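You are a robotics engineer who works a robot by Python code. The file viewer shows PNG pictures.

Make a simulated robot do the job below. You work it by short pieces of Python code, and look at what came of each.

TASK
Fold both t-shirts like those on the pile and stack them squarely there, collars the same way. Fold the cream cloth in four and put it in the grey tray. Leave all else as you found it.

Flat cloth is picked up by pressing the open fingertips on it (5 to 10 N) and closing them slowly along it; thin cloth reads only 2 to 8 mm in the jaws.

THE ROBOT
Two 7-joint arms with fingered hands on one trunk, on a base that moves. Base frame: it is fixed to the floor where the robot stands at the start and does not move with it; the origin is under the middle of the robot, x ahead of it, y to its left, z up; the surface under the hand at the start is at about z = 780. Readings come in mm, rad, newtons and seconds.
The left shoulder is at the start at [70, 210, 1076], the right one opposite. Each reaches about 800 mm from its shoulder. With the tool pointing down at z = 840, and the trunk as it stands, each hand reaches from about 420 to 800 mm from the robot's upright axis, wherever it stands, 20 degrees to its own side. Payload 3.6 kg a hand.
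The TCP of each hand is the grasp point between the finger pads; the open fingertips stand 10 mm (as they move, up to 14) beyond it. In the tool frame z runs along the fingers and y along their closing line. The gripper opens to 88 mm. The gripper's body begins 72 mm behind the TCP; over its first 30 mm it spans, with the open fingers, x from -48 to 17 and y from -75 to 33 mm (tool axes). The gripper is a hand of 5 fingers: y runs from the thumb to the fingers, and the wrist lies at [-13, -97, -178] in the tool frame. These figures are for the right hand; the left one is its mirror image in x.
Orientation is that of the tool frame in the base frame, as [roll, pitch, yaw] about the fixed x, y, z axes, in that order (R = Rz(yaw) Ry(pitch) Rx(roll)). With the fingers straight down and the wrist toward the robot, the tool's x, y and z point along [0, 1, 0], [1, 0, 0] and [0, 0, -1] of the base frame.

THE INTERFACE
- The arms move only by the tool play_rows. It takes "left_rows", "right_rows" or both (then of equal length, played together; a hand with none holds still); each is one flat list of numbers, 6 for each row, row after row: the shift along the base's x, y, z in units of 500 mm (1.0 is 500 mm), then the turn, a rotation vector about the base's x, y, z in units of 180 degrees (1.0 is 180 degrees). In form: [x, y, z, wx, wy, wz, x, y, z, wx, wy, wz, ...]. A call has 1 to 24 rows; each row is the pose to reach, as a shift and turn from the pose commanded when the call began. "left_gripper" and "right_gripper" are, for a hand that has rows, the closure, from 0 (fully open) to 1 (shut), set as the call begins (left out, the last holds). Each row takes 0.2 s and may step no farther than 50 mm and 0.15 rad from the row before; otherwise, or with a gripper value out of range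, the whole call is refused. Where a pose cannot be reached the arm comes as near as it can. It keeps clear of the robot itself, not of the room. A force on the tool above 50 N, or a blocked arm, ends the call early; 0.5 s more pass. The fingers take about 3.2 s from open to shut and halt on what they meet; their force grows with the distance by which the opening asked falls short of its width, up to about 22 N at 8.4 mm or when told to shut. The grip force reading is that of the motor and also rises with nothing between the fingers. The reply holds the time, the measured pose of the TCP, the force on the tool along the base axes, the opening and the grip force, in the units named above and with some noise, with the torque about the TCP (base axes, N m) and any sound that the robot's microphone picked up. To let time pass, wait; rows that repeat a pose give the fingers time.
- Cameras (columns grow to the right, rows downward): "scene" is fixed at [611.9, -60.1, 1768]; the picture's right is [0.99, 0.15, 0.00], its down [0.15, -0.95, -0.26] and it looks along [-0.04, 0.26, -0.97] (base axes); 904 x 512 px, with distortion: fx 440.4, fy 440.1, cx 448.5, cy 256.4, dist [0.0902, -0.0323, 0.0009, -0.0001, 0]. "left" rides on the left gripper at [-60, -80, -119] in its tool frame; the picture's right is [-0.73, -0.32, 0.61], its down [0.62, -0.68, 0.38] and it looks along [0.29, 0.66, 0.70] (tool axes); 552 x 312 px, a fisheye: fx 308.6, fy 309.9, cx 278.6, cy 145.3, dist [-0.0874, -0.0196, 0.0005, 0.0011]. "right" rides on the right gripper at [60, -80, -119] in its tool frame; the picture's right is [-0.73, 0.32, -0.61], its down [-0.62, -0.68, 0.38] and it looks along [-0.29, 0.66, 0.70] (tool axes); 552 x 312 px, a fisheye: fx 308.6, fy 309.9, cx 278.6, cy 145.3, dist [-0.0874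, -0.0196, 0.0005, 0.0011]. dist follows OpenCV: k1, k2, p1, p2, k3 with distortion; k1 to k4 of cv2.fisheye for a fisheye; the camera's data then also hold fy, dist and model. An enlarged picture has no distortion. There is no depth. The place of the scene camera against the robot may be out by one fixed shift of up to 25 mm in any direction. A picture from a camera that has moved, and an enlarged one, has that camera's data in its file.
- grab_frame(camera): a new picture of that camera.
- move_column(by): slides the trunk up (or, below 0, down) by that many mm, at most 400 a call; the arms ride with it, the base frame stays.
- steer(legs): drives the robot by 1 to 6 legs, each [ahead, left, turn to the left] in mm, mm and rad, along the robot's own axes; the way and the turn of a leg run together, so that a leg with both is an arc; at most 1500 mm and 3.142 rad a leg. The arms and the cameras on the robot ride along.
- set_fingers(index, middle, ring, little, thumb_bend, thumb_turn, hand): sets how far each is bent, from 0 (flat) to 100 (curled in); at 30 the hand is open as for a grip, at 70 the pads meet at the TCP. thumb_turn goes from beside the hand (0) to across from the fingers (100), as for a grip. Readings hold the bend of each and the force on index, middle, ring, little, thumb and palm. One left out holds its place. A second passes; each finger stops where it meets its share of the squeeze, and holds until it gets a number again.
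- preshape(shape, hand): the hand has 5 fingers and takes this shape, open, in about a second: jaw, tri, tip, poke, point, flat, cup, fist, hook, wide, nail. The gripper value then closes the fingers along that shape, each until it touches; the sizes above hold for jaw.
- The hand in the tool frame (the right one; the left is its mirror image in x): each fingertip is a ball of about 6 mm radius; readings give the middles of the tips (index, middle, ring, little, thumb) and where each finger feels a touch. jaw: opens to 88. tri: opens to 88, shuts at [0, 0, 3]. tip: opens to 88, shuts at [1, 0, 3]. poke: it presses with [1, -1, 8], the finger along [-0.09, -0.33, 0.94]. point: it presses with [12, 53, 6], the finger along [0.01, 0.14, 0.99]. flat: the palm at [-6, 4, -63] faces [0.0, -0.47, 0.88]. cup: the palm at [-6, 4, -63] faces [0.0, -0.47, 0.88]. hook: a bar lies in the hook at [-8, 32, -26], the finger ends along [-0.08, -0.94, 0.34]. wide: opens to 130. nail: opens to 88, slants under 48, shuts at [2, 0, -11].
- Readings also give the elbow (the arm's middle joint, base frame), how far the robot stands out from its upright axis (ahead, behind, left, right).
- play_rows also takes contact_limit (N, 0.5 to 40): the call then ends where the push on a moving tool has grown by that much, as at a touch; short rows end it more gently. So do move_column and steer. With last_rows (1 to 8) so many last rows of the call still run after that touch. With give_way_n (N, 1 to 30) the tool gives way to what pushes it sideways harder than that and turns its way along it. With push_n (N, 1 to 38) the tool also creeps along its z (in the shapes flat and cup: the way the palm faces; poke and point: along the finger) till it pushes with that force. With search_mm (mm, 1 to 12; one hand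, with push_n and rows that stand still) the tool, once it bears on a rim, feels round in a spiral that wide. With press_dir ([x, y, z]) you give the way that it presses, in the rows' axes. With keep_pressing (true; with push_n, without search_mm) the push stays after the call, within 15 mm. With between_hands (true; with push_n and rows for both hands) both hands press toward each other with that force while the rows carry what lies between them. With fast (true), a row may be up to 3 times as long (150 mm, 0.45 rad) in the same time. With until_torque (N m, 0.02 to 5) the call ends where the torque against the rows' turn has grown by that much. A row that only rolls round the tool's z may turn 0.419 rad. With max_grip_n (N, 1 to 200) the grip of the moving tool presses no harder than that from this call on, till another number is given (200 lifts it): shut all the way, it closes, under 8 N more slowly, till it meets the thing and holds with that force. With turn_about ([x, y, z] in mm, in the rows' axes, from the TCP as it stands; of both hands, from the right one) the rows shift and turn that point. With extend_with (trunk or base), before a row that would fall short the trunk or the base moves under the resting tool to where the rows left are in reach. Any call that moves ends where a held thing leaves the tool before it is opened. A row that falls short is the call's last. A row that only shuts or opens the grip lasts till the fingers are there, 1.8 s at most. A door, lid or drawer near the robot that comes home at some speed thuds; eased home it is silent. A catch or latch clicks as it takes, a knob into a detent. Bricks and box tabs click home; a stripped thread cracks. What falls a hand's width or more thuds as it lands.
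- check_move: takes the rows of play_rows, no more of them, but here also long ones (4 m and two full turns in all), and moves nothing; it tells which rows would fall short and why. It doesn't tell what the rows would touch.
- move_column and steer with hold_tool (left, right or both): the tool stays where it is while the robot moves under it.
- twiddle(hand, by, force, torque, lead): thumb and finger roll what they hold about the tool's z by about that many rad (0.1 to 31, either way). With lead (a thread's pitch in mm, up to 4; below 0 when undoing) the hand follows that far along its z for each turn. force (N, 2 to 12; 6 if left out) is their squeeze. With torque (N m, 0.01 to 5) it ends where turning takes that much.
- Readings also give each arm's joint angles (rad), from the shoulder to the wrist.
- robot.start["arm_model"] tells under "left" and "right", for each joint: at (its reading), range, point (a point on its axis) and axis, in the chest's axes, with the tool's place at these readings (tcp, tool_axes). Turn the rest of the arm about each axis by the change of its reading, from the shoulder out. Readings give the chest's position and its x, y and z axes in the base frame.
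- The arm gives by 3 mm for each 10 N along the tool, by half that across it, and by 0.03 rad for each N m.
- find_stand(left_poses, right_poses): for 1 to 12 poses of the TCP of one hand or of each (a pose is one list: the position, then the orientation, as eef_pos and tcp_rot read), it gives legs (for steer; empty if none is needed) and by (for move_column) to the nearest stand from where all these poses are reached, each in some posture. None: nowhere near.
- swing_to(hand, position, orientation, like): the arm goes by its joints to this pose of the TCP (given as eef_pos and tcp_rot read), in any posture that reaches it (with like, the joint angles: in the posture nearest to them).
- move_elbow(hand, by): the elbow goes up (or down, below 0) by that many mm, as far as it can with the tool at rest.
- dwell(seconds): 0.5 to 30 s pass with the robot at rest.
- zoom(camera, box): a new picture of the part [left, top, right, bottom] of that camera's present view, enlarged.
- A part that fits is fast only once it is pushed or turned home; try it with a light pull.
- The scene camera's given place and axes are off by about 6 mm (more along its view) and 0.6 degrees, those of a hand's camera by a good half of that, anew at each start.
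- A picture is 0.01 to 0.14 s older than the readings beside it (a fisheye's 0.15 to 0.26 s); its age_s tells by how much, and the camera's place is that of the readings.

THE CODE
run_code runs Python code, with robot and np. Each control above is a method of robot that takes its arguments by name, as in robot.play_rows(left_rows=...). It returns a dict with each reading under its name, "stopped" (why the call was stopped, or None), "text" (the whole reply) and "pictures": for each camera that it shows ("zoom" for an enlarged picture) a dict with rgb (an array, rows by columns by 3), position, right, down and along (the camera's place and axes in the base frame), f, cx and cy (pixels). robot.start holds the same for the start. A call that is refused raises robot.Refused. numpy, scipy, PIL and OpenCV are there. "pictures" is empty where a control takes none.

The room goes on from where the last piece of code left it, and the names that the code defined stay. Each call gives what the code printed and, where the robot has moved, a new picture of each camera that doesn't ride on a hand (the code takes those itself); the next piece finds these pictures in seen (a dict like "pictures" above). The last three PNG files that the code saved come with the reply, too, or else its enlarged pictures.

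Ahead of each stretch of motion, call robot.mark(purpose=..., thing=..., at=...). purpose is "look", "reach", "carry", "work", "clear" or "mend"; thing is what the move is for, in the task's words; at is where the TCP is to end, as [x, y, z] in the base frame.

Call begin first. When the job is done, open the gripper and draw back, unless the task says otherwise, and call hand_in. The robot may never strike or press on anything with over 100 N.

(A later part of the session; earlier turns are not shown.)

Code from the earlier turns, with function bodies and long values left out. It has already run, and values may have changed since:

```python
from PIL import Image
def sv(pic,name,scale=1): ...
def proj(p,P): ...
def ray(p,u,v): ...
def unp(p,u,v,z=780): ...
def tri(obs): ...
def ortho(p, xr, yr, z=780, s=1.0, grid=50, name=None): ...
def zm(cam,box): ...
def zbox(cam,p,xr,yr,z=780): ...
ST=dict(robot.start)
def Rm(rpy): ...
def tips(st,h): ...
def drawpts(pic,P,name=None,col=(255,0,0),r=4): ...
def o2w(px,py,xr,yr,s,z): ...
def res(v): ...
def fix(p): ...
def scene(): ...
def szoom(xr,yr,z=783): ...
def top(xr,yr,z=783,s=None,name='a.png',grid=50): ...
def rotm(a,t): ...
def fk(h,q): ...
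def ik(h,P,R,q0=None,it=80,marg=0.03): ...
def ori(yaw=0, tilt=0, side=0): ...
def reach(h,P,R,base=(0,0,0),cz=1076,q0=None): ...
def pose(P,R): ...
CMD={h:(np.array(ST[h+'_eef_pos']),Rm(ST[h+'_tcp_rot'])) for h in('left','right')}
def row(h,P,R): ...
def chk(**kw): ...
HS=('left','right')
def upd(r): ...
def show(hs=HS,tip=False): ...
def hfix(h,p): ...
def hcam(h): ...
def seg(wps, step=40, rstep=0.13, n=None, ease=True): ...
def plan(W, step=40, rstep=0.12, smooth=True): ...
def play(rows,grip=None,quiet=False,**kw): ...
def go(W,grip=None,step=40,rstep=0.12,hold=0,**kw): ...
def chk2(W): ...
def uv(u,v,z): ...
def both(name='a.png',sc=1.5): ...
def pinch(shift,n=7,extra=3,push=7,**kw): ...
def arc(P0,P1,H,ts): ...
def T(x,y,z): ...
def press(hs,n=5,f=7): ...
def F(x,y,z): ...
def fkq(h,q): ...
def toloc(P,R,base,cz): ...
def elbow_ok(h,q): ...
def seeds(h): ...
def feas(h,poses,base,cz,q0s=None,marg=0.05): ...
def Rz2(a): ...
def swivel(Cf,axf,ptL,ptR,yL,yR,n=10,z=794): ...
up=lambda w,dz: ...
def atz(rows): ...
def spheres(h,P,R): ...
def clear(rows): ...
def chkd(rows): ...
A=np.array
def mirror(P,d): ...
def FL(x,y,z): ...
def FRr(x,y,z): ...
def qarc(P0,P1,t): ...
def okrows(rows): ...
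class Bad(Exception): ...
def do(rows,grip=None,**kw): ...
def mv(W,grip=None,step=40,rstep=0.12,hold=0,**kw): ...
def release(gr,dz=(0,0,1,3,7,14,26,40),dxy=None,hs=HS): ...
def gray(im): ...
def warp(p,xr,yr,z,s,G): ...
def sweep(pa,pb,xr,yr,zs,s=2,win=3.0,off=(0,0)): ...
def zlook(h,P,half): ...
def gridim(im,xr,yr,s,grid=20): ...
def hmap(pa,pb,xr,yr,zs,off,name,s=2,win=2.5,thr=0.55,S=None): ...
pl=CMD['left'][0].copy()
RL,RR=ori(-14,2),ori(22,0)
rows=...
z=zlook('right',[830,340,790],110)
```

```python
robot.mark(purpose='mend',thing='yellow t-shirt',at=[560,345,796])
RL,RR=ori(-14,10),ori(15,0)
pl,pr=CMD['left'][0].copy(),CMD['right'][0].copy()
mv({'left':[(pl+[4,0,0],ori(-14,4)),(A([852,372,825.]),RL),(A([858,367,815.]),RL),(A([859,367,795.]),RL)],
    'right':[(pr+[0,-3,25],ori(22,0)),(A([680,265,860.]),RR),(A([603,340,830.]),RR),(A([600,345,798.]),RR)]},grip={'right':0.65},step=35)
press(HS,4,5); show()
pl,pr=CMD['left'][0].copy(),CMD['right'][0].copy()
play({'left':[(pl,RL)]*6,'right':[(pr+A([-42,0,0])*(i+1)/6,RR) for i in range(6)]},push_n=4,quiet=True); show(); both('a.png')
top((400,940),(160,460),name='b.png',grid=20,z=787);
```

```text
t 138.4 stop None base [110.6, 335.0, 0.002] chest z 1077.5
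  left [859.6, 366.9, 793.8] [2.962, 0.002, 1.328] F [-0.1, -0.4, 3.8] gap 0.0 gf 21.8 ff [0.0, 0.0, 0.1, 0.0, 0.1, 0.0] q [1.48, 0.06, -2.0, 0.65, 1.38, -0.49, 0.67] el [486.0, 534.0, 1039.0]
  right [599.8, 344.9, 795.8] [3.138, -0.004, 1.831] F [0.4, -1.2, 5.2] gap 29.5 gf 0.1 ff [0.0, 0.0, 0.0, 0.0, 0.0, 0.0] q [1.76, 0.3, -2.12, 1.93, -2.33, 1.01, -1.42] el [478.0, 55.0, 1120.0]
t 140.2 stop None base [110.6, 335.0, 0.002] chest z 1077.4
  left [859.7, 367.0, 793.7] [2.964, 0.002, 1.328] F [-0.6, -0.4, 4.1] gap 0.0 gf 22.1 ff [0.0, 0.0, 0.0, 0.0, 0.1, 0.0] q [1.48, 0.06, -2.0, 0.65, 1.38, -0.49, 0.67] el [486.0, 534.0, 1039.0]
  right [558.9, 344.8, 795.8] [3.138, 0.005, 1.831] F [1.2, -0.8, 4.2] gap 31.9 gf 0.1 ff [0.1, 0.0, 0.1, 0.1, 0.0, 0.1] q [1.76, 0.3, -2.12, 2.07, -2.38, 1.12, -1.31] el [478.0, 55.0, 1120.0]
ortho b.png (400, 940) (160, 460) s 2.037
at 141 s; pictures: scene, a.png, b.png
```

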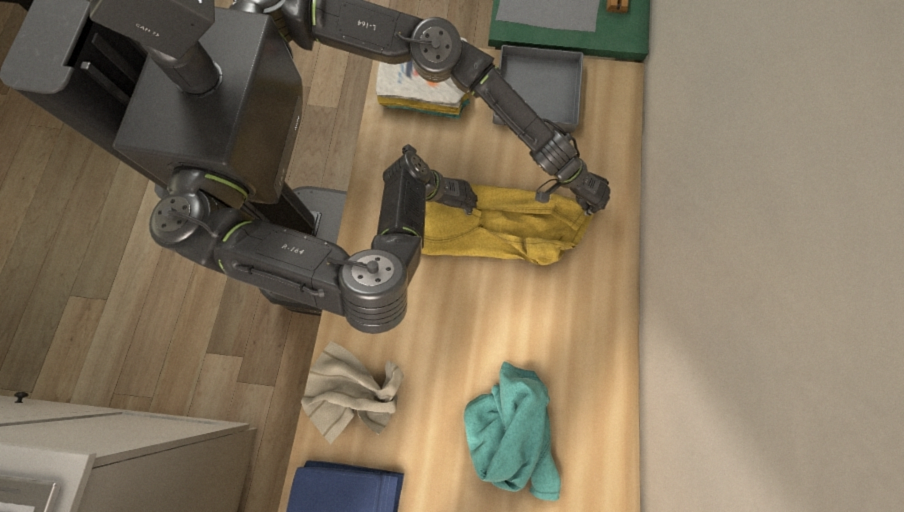

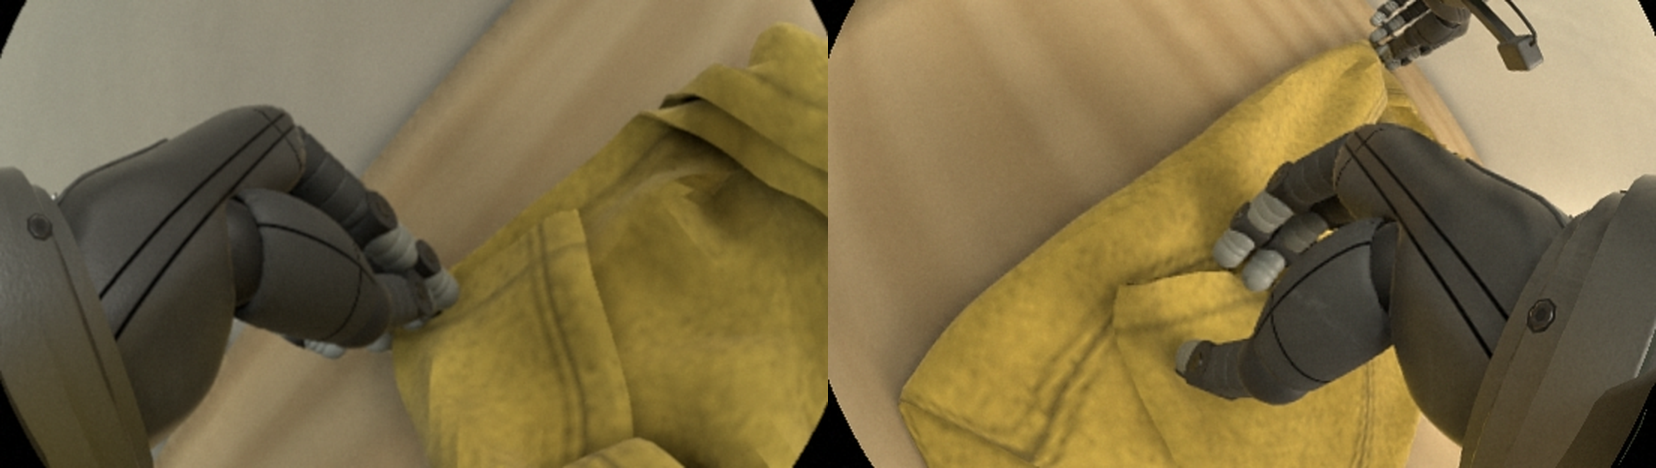

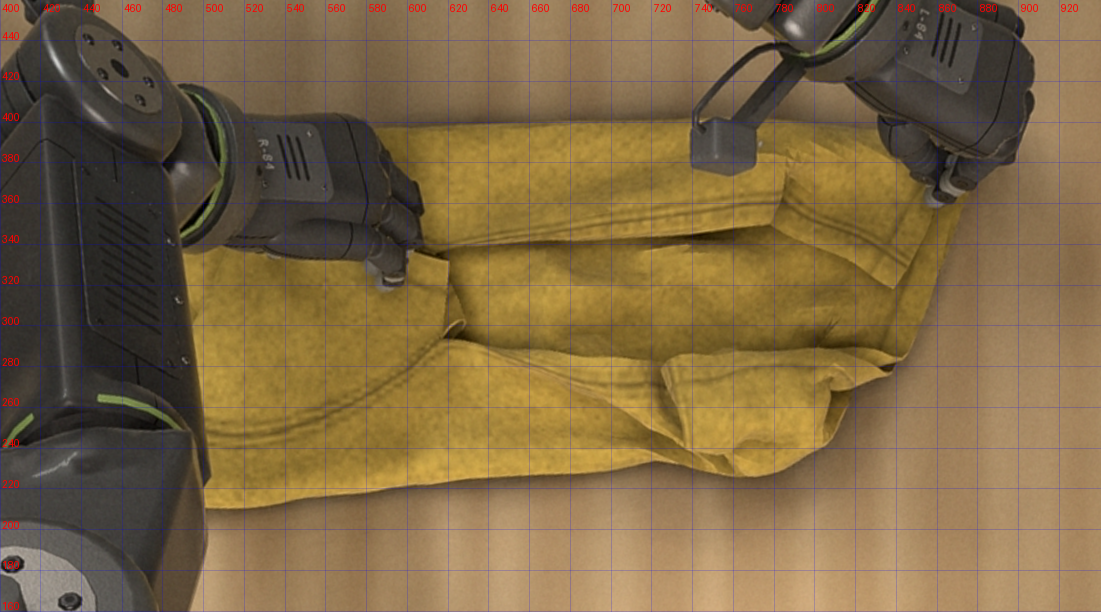

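```python
robot.mark(purpose='mend',thing='yellow t-shirt',at=[770,367,794])
r=upd(robot.steer(legs=[[-90,0,0]])); show()
pl,pr=CMD['left'][0].copy(),CMD['right'][0].copy()
play({'left':[(pl+[0,0,z],RL) for z in(1,3,8,16)],'right':[(pr+[0,0,z],RR) for z in(1,3,8,16)]},grip={'left':0.7,'right':0.6},quiet=True)
RL,RR=ori(-25,0),ori(30,0)
W={'left':[(A([765,385,845.]),ori(-16,5)),(A([640,450,870.]),RL),(A([505,400,850.]),RL),(A([490,362,822.]),RL),(A([490,360,798.]),RL)],
   'right':[(A([470,320,845.]),ori(18,0)),(A([540,215,870.]),RR),(A([640,220,870.]),RR),(A([668,290,865.]),RR),(A([672,300,852.]),RR)]}
mv(W,step=40); show(); both('a.png'); top((320,860),(160,460),name='b.png',grid=20,z=787);
sv(zlook('right',[700,270,800],120),'c.png',1.6)
```

```text
t 143.1 stop None base [24.5, 330.9, 0.001] chest z 1077.4
  left [771.1, 363.7, 793.4] [2.964, 0.002, 1.324] F [-1.3, -0.8, 3.9] gap 0.0 gf 22.5 ff [0.0, 0.1, 0.0, 0.0, 0.0, 0.0] q [1.48, 0.05, -2.0, 0.64, 1.38, -0.49, 0.66] el [397.0, 531.0, 1038.0]
  right [469.1, 342.9, 795.1] [3.14, 0.005, 1.827] F [0.7, -0.6, 1.8] gap 27.3 gf 3.8 ff [0.1, 0.1, 0.0, 0.0, 0.0, 0.0] q [1.76, 0.3, -2.12, 2.07, -2.38, 1.12, -1.31] el [388.0, 53.0, 1119.0]
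t 148.4 stop None base [24.4, 330.9, 0.001] chest z 1079.8
  left [489.4, 360.7, 798.0] [-3.138, -0.004, 1.138] F [-0.4, -0.8, 0.3] gap 26.3 gf 0.0 ff [0.0, 0.0, 0.1, 0.0, 0.1, 0.0] q [1.67, 0.55, -2.04, 2.08, 0.73, -0.98, 1.46] el [368.0, 677.0, 1095.0]
  right [672.7, 300.5, 852.2] [-3.14, -0.007, 2.087] F [0.3, -0.8, 1.1] gap 34.8 gf 0.1 ff [0.0, 0.1, 0.0, 0.0, 0.0, 0.0] q [1.77, 0.3, -2.08, 1.26, -1.56, 0.62, -2.6] el [387.0, 53.0, 1125.0]
ortho b.png (320, 860) (160, 460) s 2.037
at 148 s; pictures: scene, a.png, b.png, c.png
```

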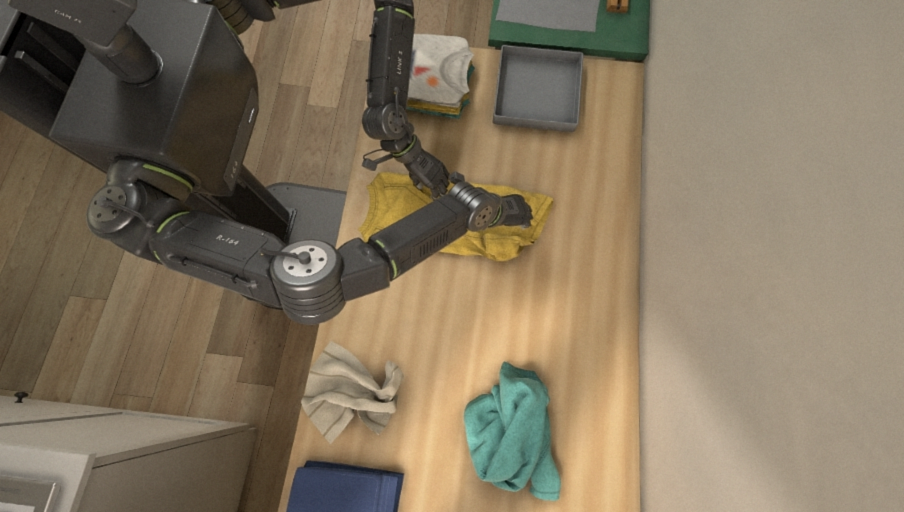

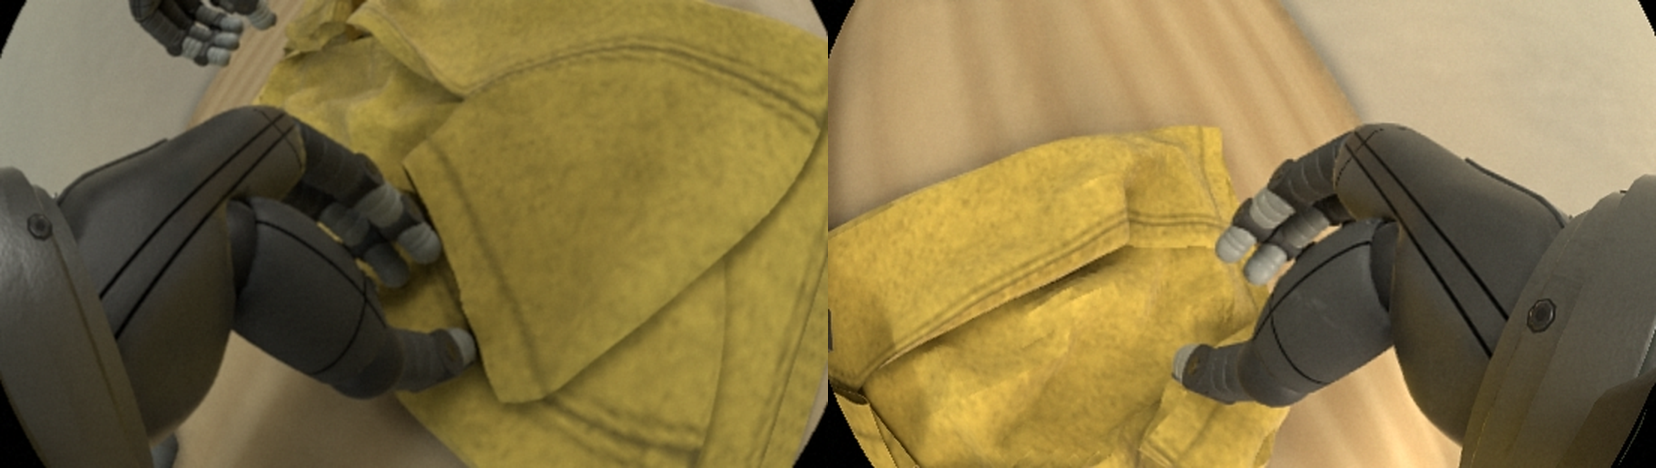

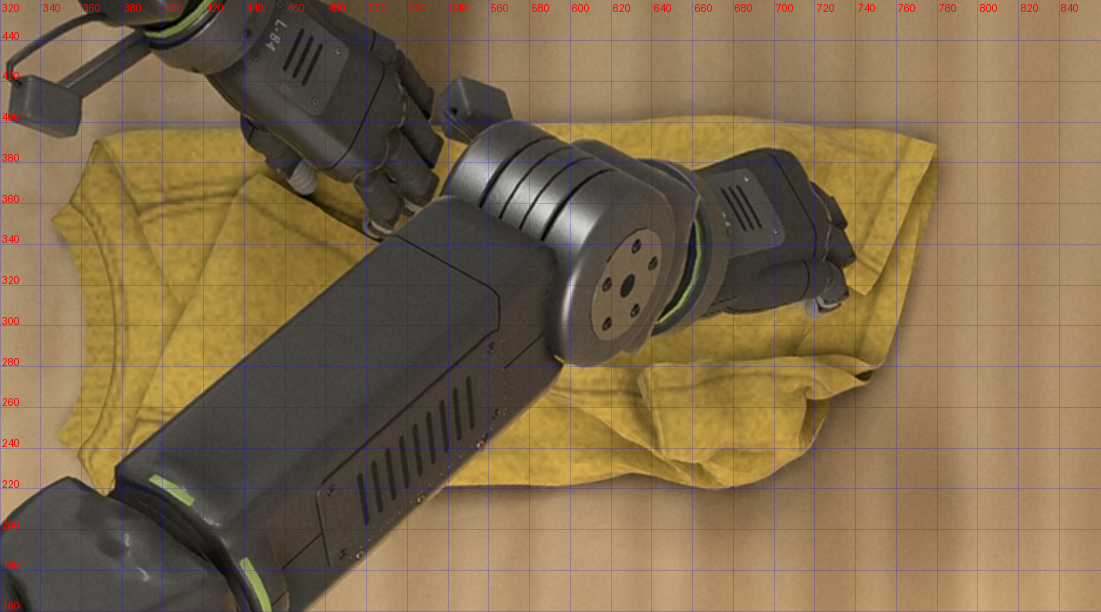

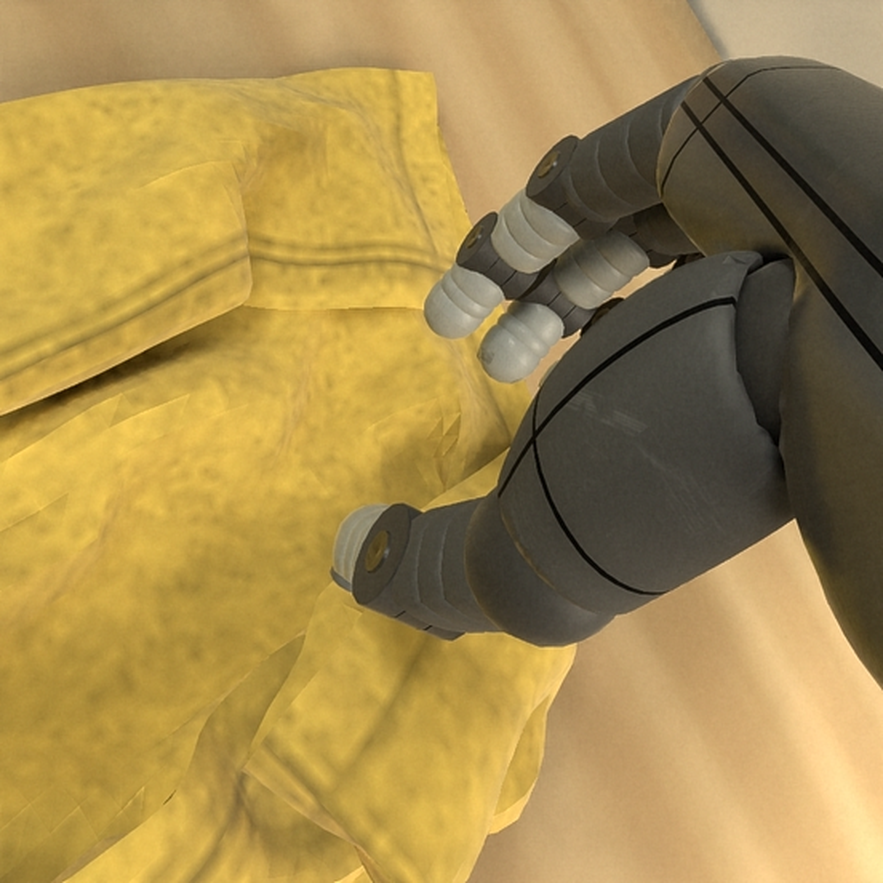

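```python
robot.mark(purpose='mend',thing='yellow t-shirt',at=[780,215,800])
play({'left':[CMD['left']]*5},push_n=6,keep_pressing=True,quiet=True); show(['left'])
RR=ori(25,0)
mv({'right':[(A([672,312,812.]),ori(30)),(A([674,309,799.]),ori(30)),(A([690,275,799.]),ori(28)),(A([722,243,798.]),RR),(A([768,222,797.]),ori(18)),(A([778,215,825.]),ori(15))]},step=16)
show(); both('a.png'); top((320,860),(160,460),name='b.png',grid=20,z=787);
sv(zlook('right',[720,270,790],130),'c.png',1.6)
```

```text
t 150.0 stop None base [24.4, 330.9, 0.001] chest z 1079.8
  left [489.9, 360.5, 792.8] [-3.138, -0.004, 1.136] F [-0.7, -0.8, 5.3] gap 27.9 gf 5.1 ff [0.0, 0.1, 0.0, 0.0, 0.1, 0.0] q [1.66, 0.54, -2.04, 2.07, 0.72, -0.98, 1.46] el [369.0, 677.0, 1091.0]
right hand would fall short: row 11, 12, 13, 14 (row 11: joint 7 at its end (1 is at the shoulder); short by 7.0 mm and 0.017 rad; the last pose is in reach with the trunk moved by -50.0 mm; with extend_with the robot looks for a place from which the rows are in reach)
Traceback (most recent call last):
  File "code65", line 5, in <module>
    mv({'right':[(A([672,312,812.]),ori(30)),(A([674,309,799.]),ori(30)),(A([690,275,799.]),ori(28)),(A([722,243,798.]),RR),(A([768,222,797.]),ori(18)),(A([778,215,825.]),ori(15))]},step=16)
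    ~~^^^^^^^^^^^^^^^^^^^^^^^^^^^^^^^^^^^^^^^^^^^^^^^^^^^^^^^^^^^^^^^^^^^^^^^^^^^^^^^^^^^^^^^^^^^^^^^^^^^^^^^^^^^^^^^^^^^^^^^^^^^^^^^^^^^^^^^^^^^^^^^^^^^^^^^^^^^^^^^^^^^^^^^^^^^^^^^^^^^^^^^^
  File "code52", line 18, in mv
    return do(rows,grip,**kw)
  File "code52", line 11, in do
    if not okrows(rows): raise Bad('not played')
                         ^^^^^^^^^^^^^^^^^^^^^^^
Bad: not played
at 150 s; pictures: scene
```

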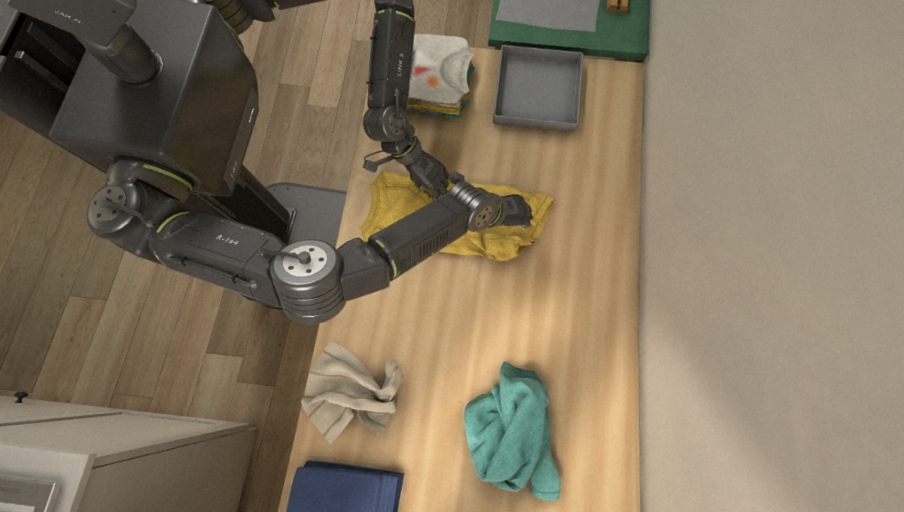

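```python
mv({'right':[(A([672,312,812.]),ori(28)),(A([674,309,799.]),ori(26)),(A([690,273,799.]),ori(18)),(A([722,240,798.]),ori(8)),(A([772,216,797.]),ori(0)),(A([778,212,825.]),ori(0))]},step=16)
show(); both('a.png'); top((320,860),(160,460),name='b.png',grid=20,z=787);
sv(zlook('right',[720,270,790],130),'c.png',1.6)
```

```text
t 154.3 stop None base [24.4, 330.9, 0.001] chest z 1079.8
  left [490.3, 359.9, 793.0] [3.142, -0.003, 1.136] F [1.1, -1.2, 6.1] gap 20.8 gf 0.3 ff [0.1, 0.1, 0.0, 0.1, 0.1, 0.0] q [1.66, 0.54, -2.04, 2.07, 0.72, -0.98, 1.46] el [369.0, 676.0, 1091.0]
  right [780.3, 211.7, 824.4] [-3.14, 0.005, 1.574] F [-0.5, -0.9, 0.2] gap 34.8 gf 0.1 ff [0.1, 0.0, 0.0, 0.0, 0.1, 0.1] q [1.5, -0.0, -1.97, 0.29, -1.44, 0.78, -2.76] el [395.0, 148.0, 1047.0]
ortho b.png (320, 860) (160, 460) s 2.037
at 154 s; pictures: scene, a.png, b.png, c.png
```

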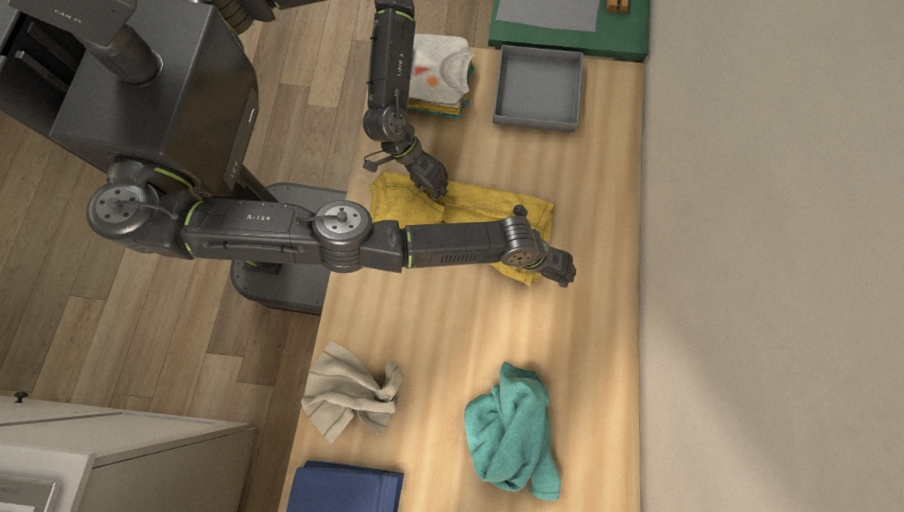

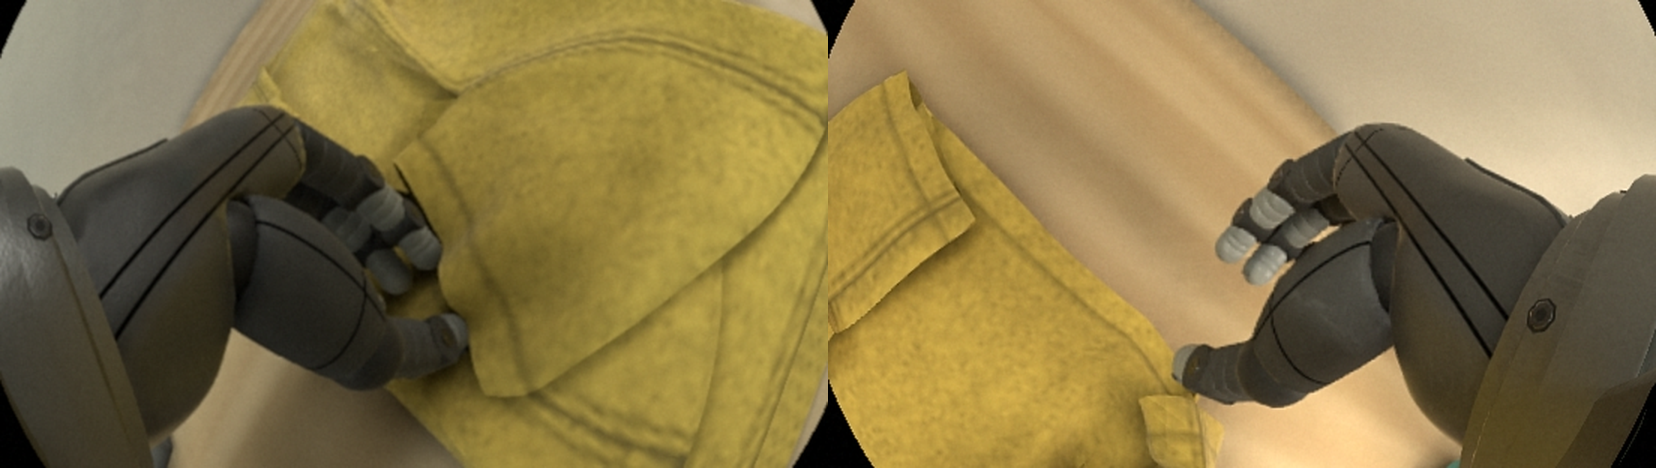

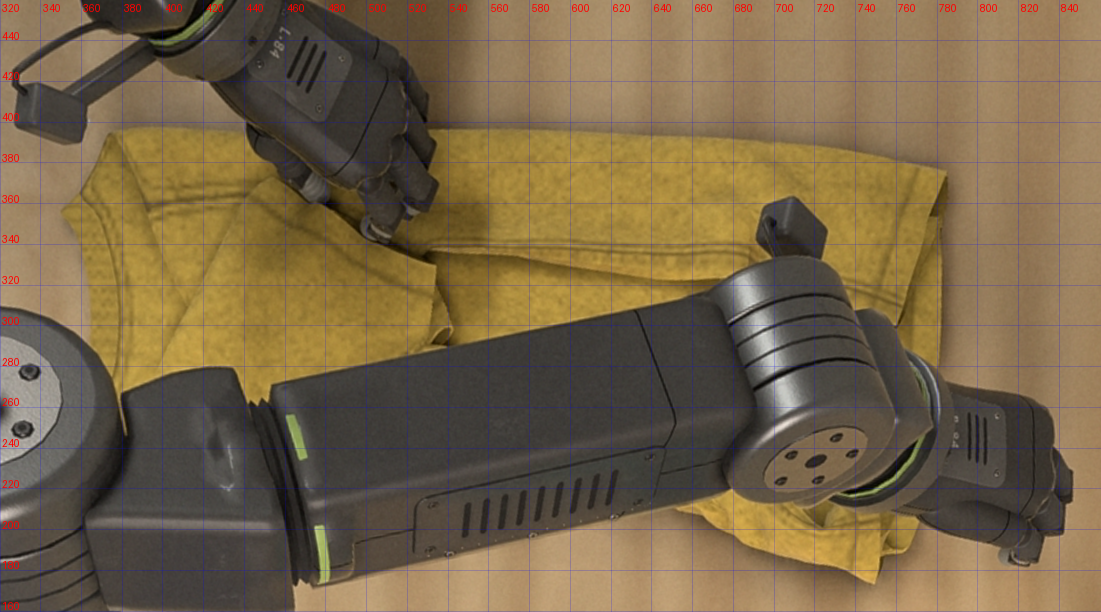

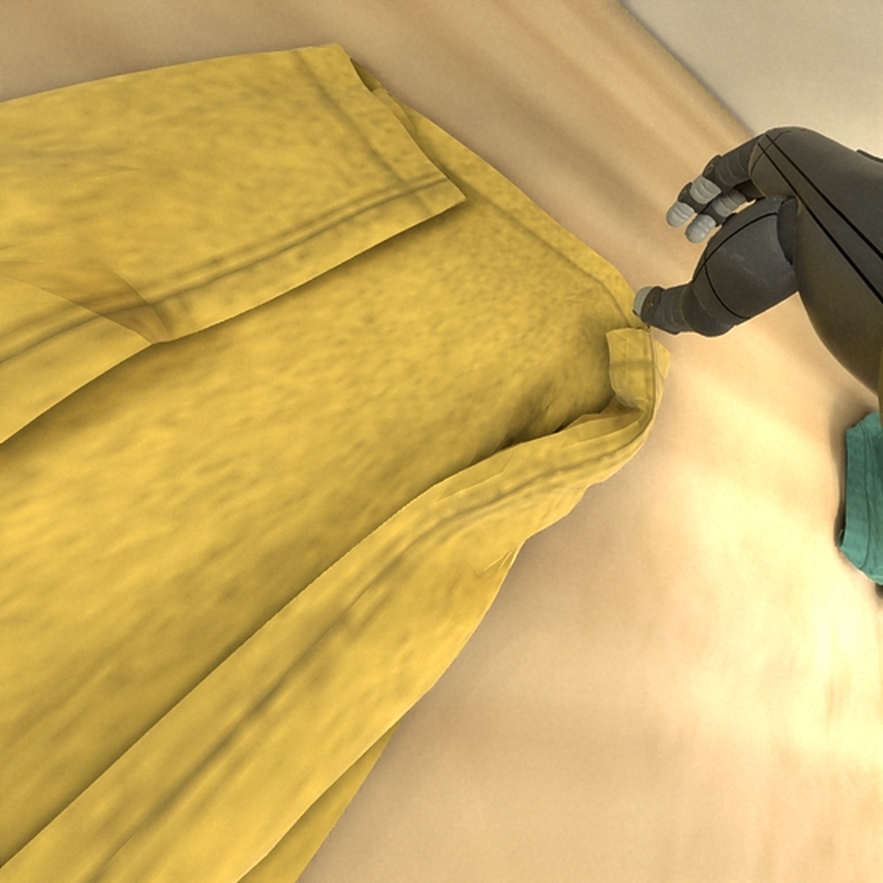

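```python
z=zlook('right',[700,230,790],150); a=ortho(z,(560,820),(140,400),795,3,20)
p=szoom((560,820),(140,400)); b=ortho(p,(560,820),(140,400),795,3,20)
Wm=Image.new('RGB',(1560,780)); Wm.paste(a,(0,0)); Wm.paste(b,(780,0)); Wm.save('a.png')
sv(hfix('right',zm('right',[170,190,290,312])),'b.png',1.5); sv(hfix('left',zm('left',[150,0,330,100])),'c.png',1.5)
```

```text
at 154 s; pictures: a.png, b.png, c.png
```

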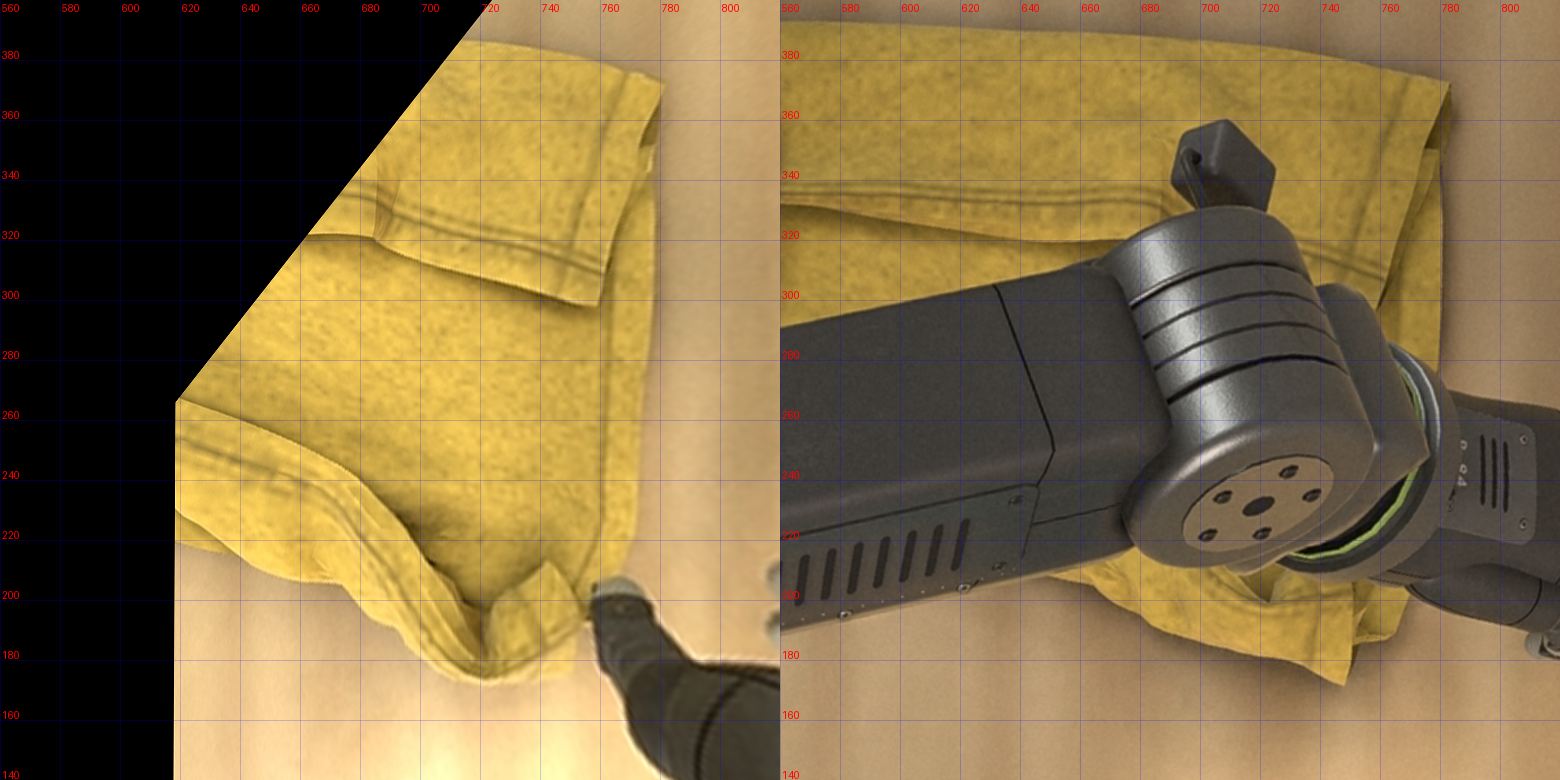

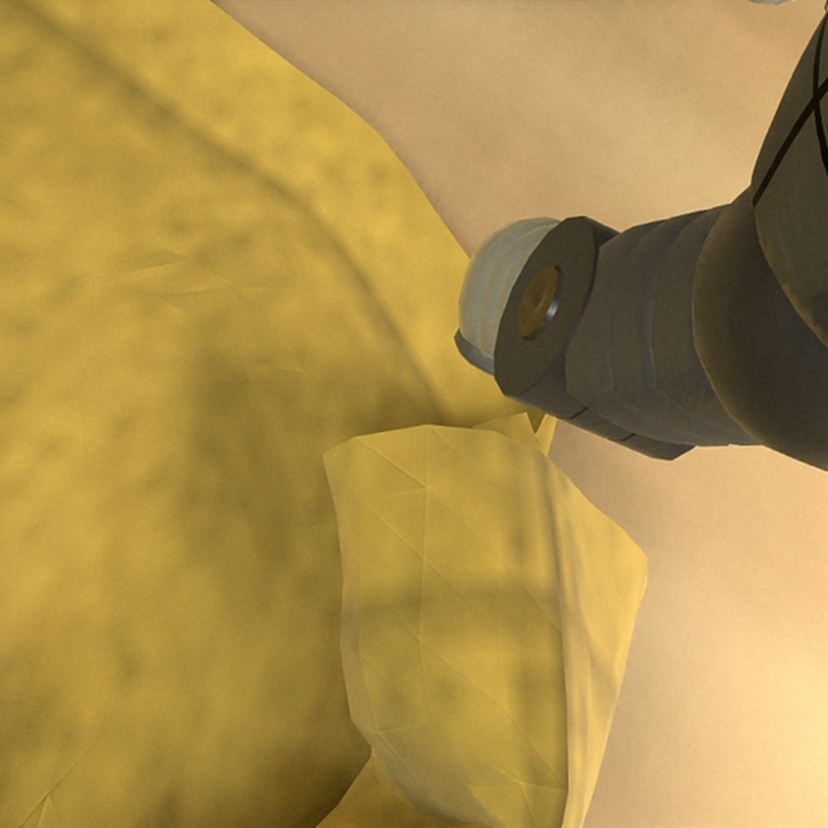

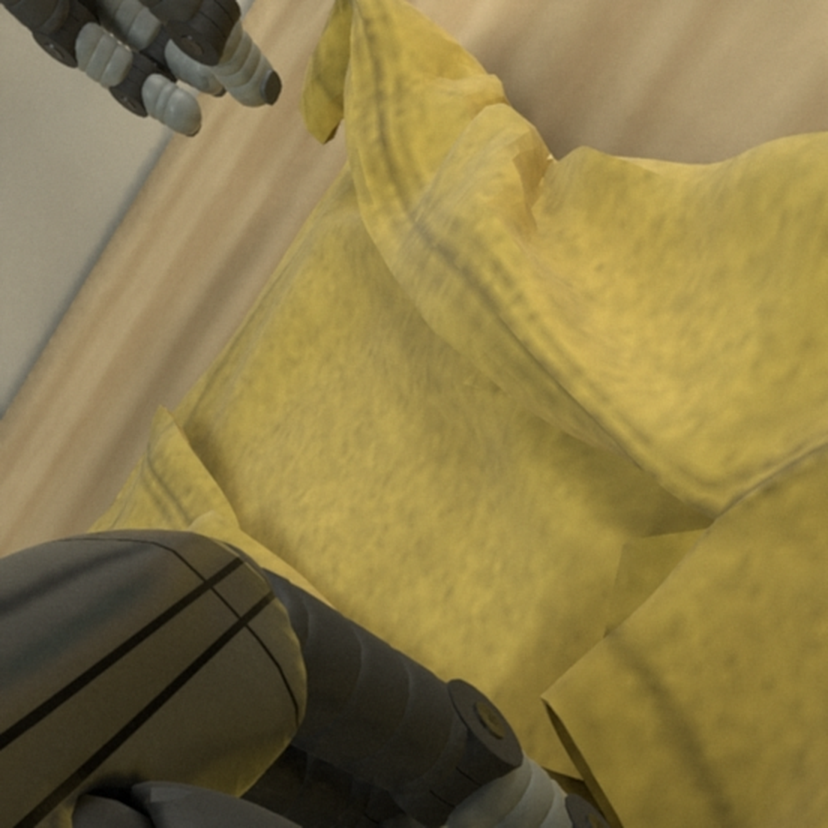

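```python
robot.mark(purpose='mend',thing='yellow t-shirt',at=[738,280,815])
RR=ori(0,0)
mv({'right':[(A([755,175,838.]),RR),(A([716,148,820.]),RR),(A([714,158,803.]),RR),(A([720,210,802.]),RR),(A([733,262,799.]),RR),(A([735,275,835.]),RR)]},step=18)
show(); both('a.png'); top((320,860),(160,460),name='b.png',grid=20,z=787);
sv(zlook('right',[700,270,790],150),'c.png',1.6)
```

```text
t 157.9 stop None base [24.4, 330.9, 0.001] chest z 1073.7
  left [490.6, 360.1, 792.9] [3.142, -0.003, 1.136] F [0.7, -2.0, 6.1] gap 20.8 gf 0.3 ff [0.1, 0.0, 0.1, 0.1, 0.1, 0.0] q [1.67, 0.55, -2.03, 2.08, 0.73, -0.98, 1.46] el [368.0, 677.0, 1089.0]
  right [732.6, 275.6, 835.5] [3.14, 0.0, 1.574] F [-1.0, -1.0, -0.3] gap 34.8 gf 0.0 ff [0.0, 0.0, 0.1, 0.1, 0.1, 0.0] q [1.67, 0.13, -2.05, 0.91, -1.74, 0.82, -2.17] el [397.0, 105.0, 1090.0]
ortho b.png (320, 860) (160, 460) s 2.037
at 158 s; pictures: scene, a.png, b.png, c.png
```

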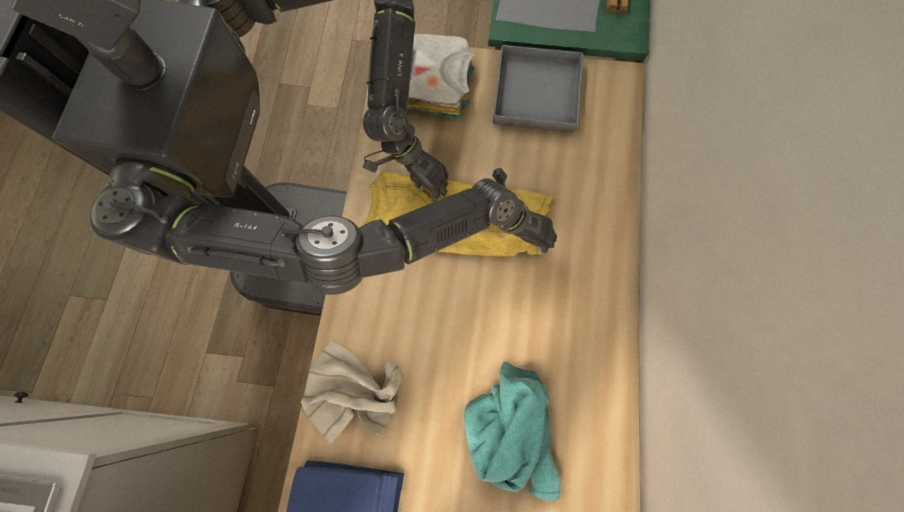

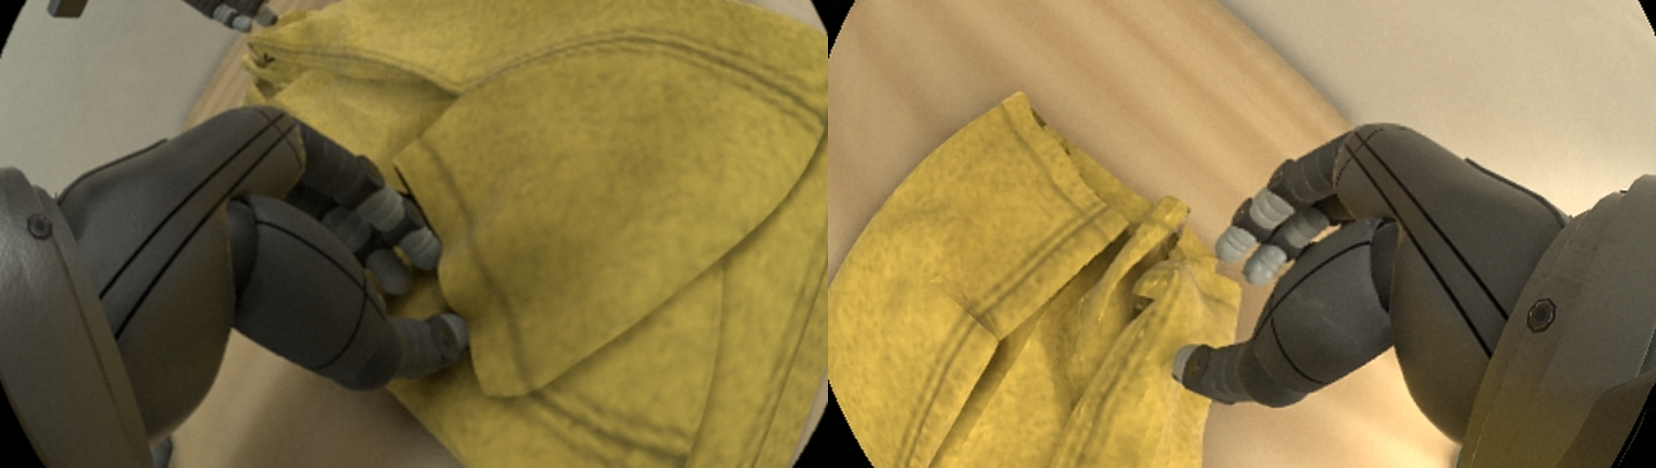

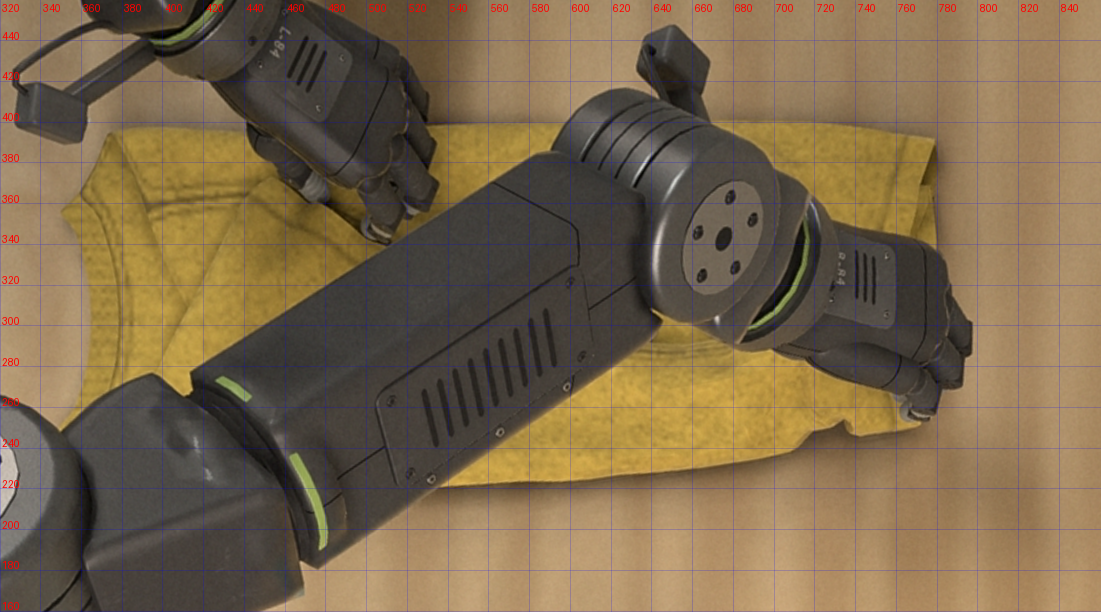

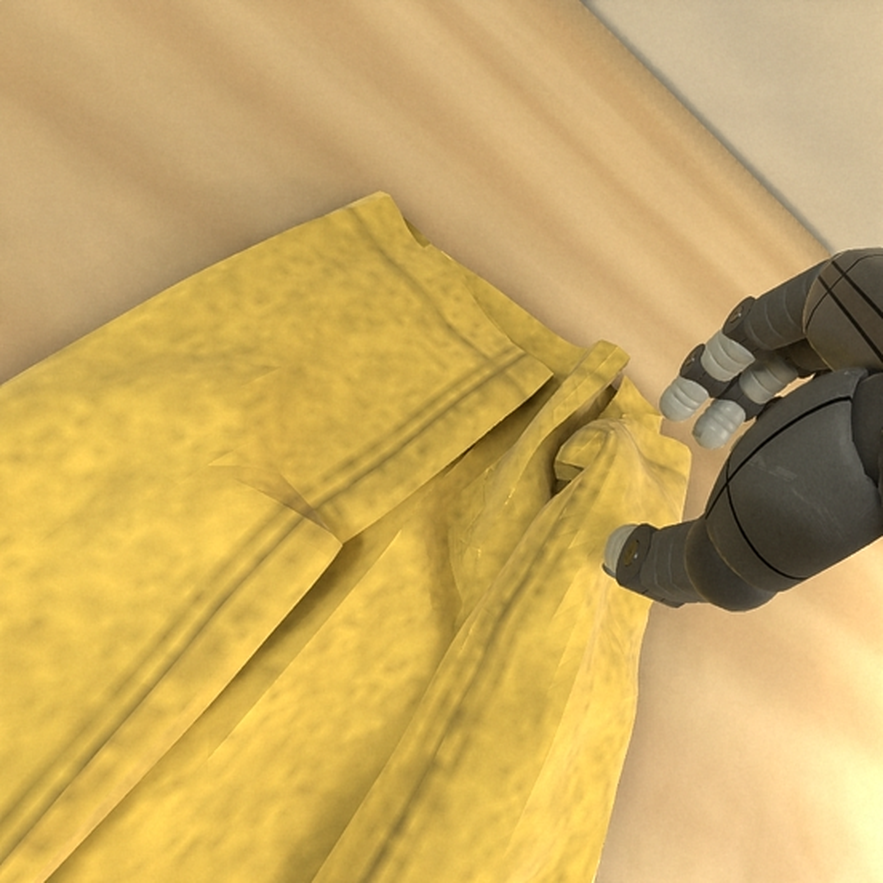

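```python
robot.mark(purpose='mend',thing='yellow t-shirt',at=[745,262,830])
pl=CMD['left'][0].copy(); Rl=CMD['left'][1]
play({'left':[(pl+[0,0,z],Rl) for z in(1,3,8,18,40)]+[(pl+[0,20,65],Rl),(pl+[0,55,80],Rl)],'right':plan({'right':[(A([715,240,870.]),ori(5)),(A([690,150,930.]),ori(10))]},step=24)['right'][:7]},grip={'left':0.62},quiet=True); show()
q=A(ST['right_joint angles']); q2=q.copy(); q2[4]+=np.pi; q2[5]*=-1; q2[6]+=np.pi
P=CMD['right'][0]; print(P,q2)
```

```text
t 160.5 stop None base [24.4, 330.9, 0.001] chest z 1076.4
  left [489.7, 415.0, 870.8] [-3.138, -0.005, 1.136] F [-0.6, -0.5, 0.6] gap 34.5 gf 0.1 ff [0.0, 0.0, 0.0, 0.1, 0.0, 0.0] q [1.87, 0.77, -2.0, 2.21, 0.98, -0.97, 1.24] el [325.0, 735.0, 1136.0]
  right [689.8, 149.2, 930.0] [3.138, -0.005, 1.742] F [-0.1, -0.9, 0.2] gap 34.8 gf 0.1 ff [0.1, 0.0, 0.0, 0.0, 0.0, 0.0] q [1.89, 0.61, -1.99, 1.35, -1.65, 0.85, -2.48] el [346.0, -34.0, 1148.0]
[689.8 149.2 930. ] [ 1.888  0.613 -1.991  1.351  1.496 -0.846  0.658]
at 160 s; pictures: scene
```

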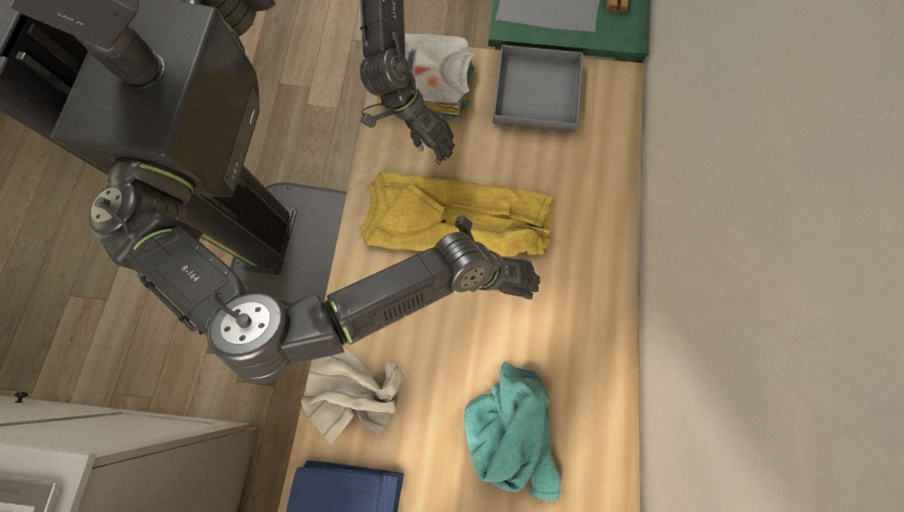

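```python
def wfk(h,q):
    p,R,_,pt=fk(h,q); Cx=A(ST['chest axes']).T; c=A(ST['chest position']); return c+Cx@p,Cx@R,c+pt@Cx.T
for t in np.linspace(0,1,7):
    p,R,pt=wfk('right',q+(q2-q)*t); print(p.round(),(p+R@[60,-80,-119]).round())
top((320,820),(170,440),name='a.png',grid=20,z=787);
```

```text
[688. 148. 932.] [ 598.  193. 1051.]
[684. 247. 982.] [ 632.  204. 1121.]
[ 717.  272. 1063.] [ 674.  149. 1147.]
[ 766.  225. 1101.] [ 684.   92. 1101.]
[ 787.  159. 1067.] [ 649.   95. 1036.]
[758. 128. 992.] [ 606.  146. 1019.]
[688. 148. 932.] [ 598.  193. 1051.]
ortho a.png (320, 820) (170, 440) s 2.2
at 160 s; pictures: a.png
```

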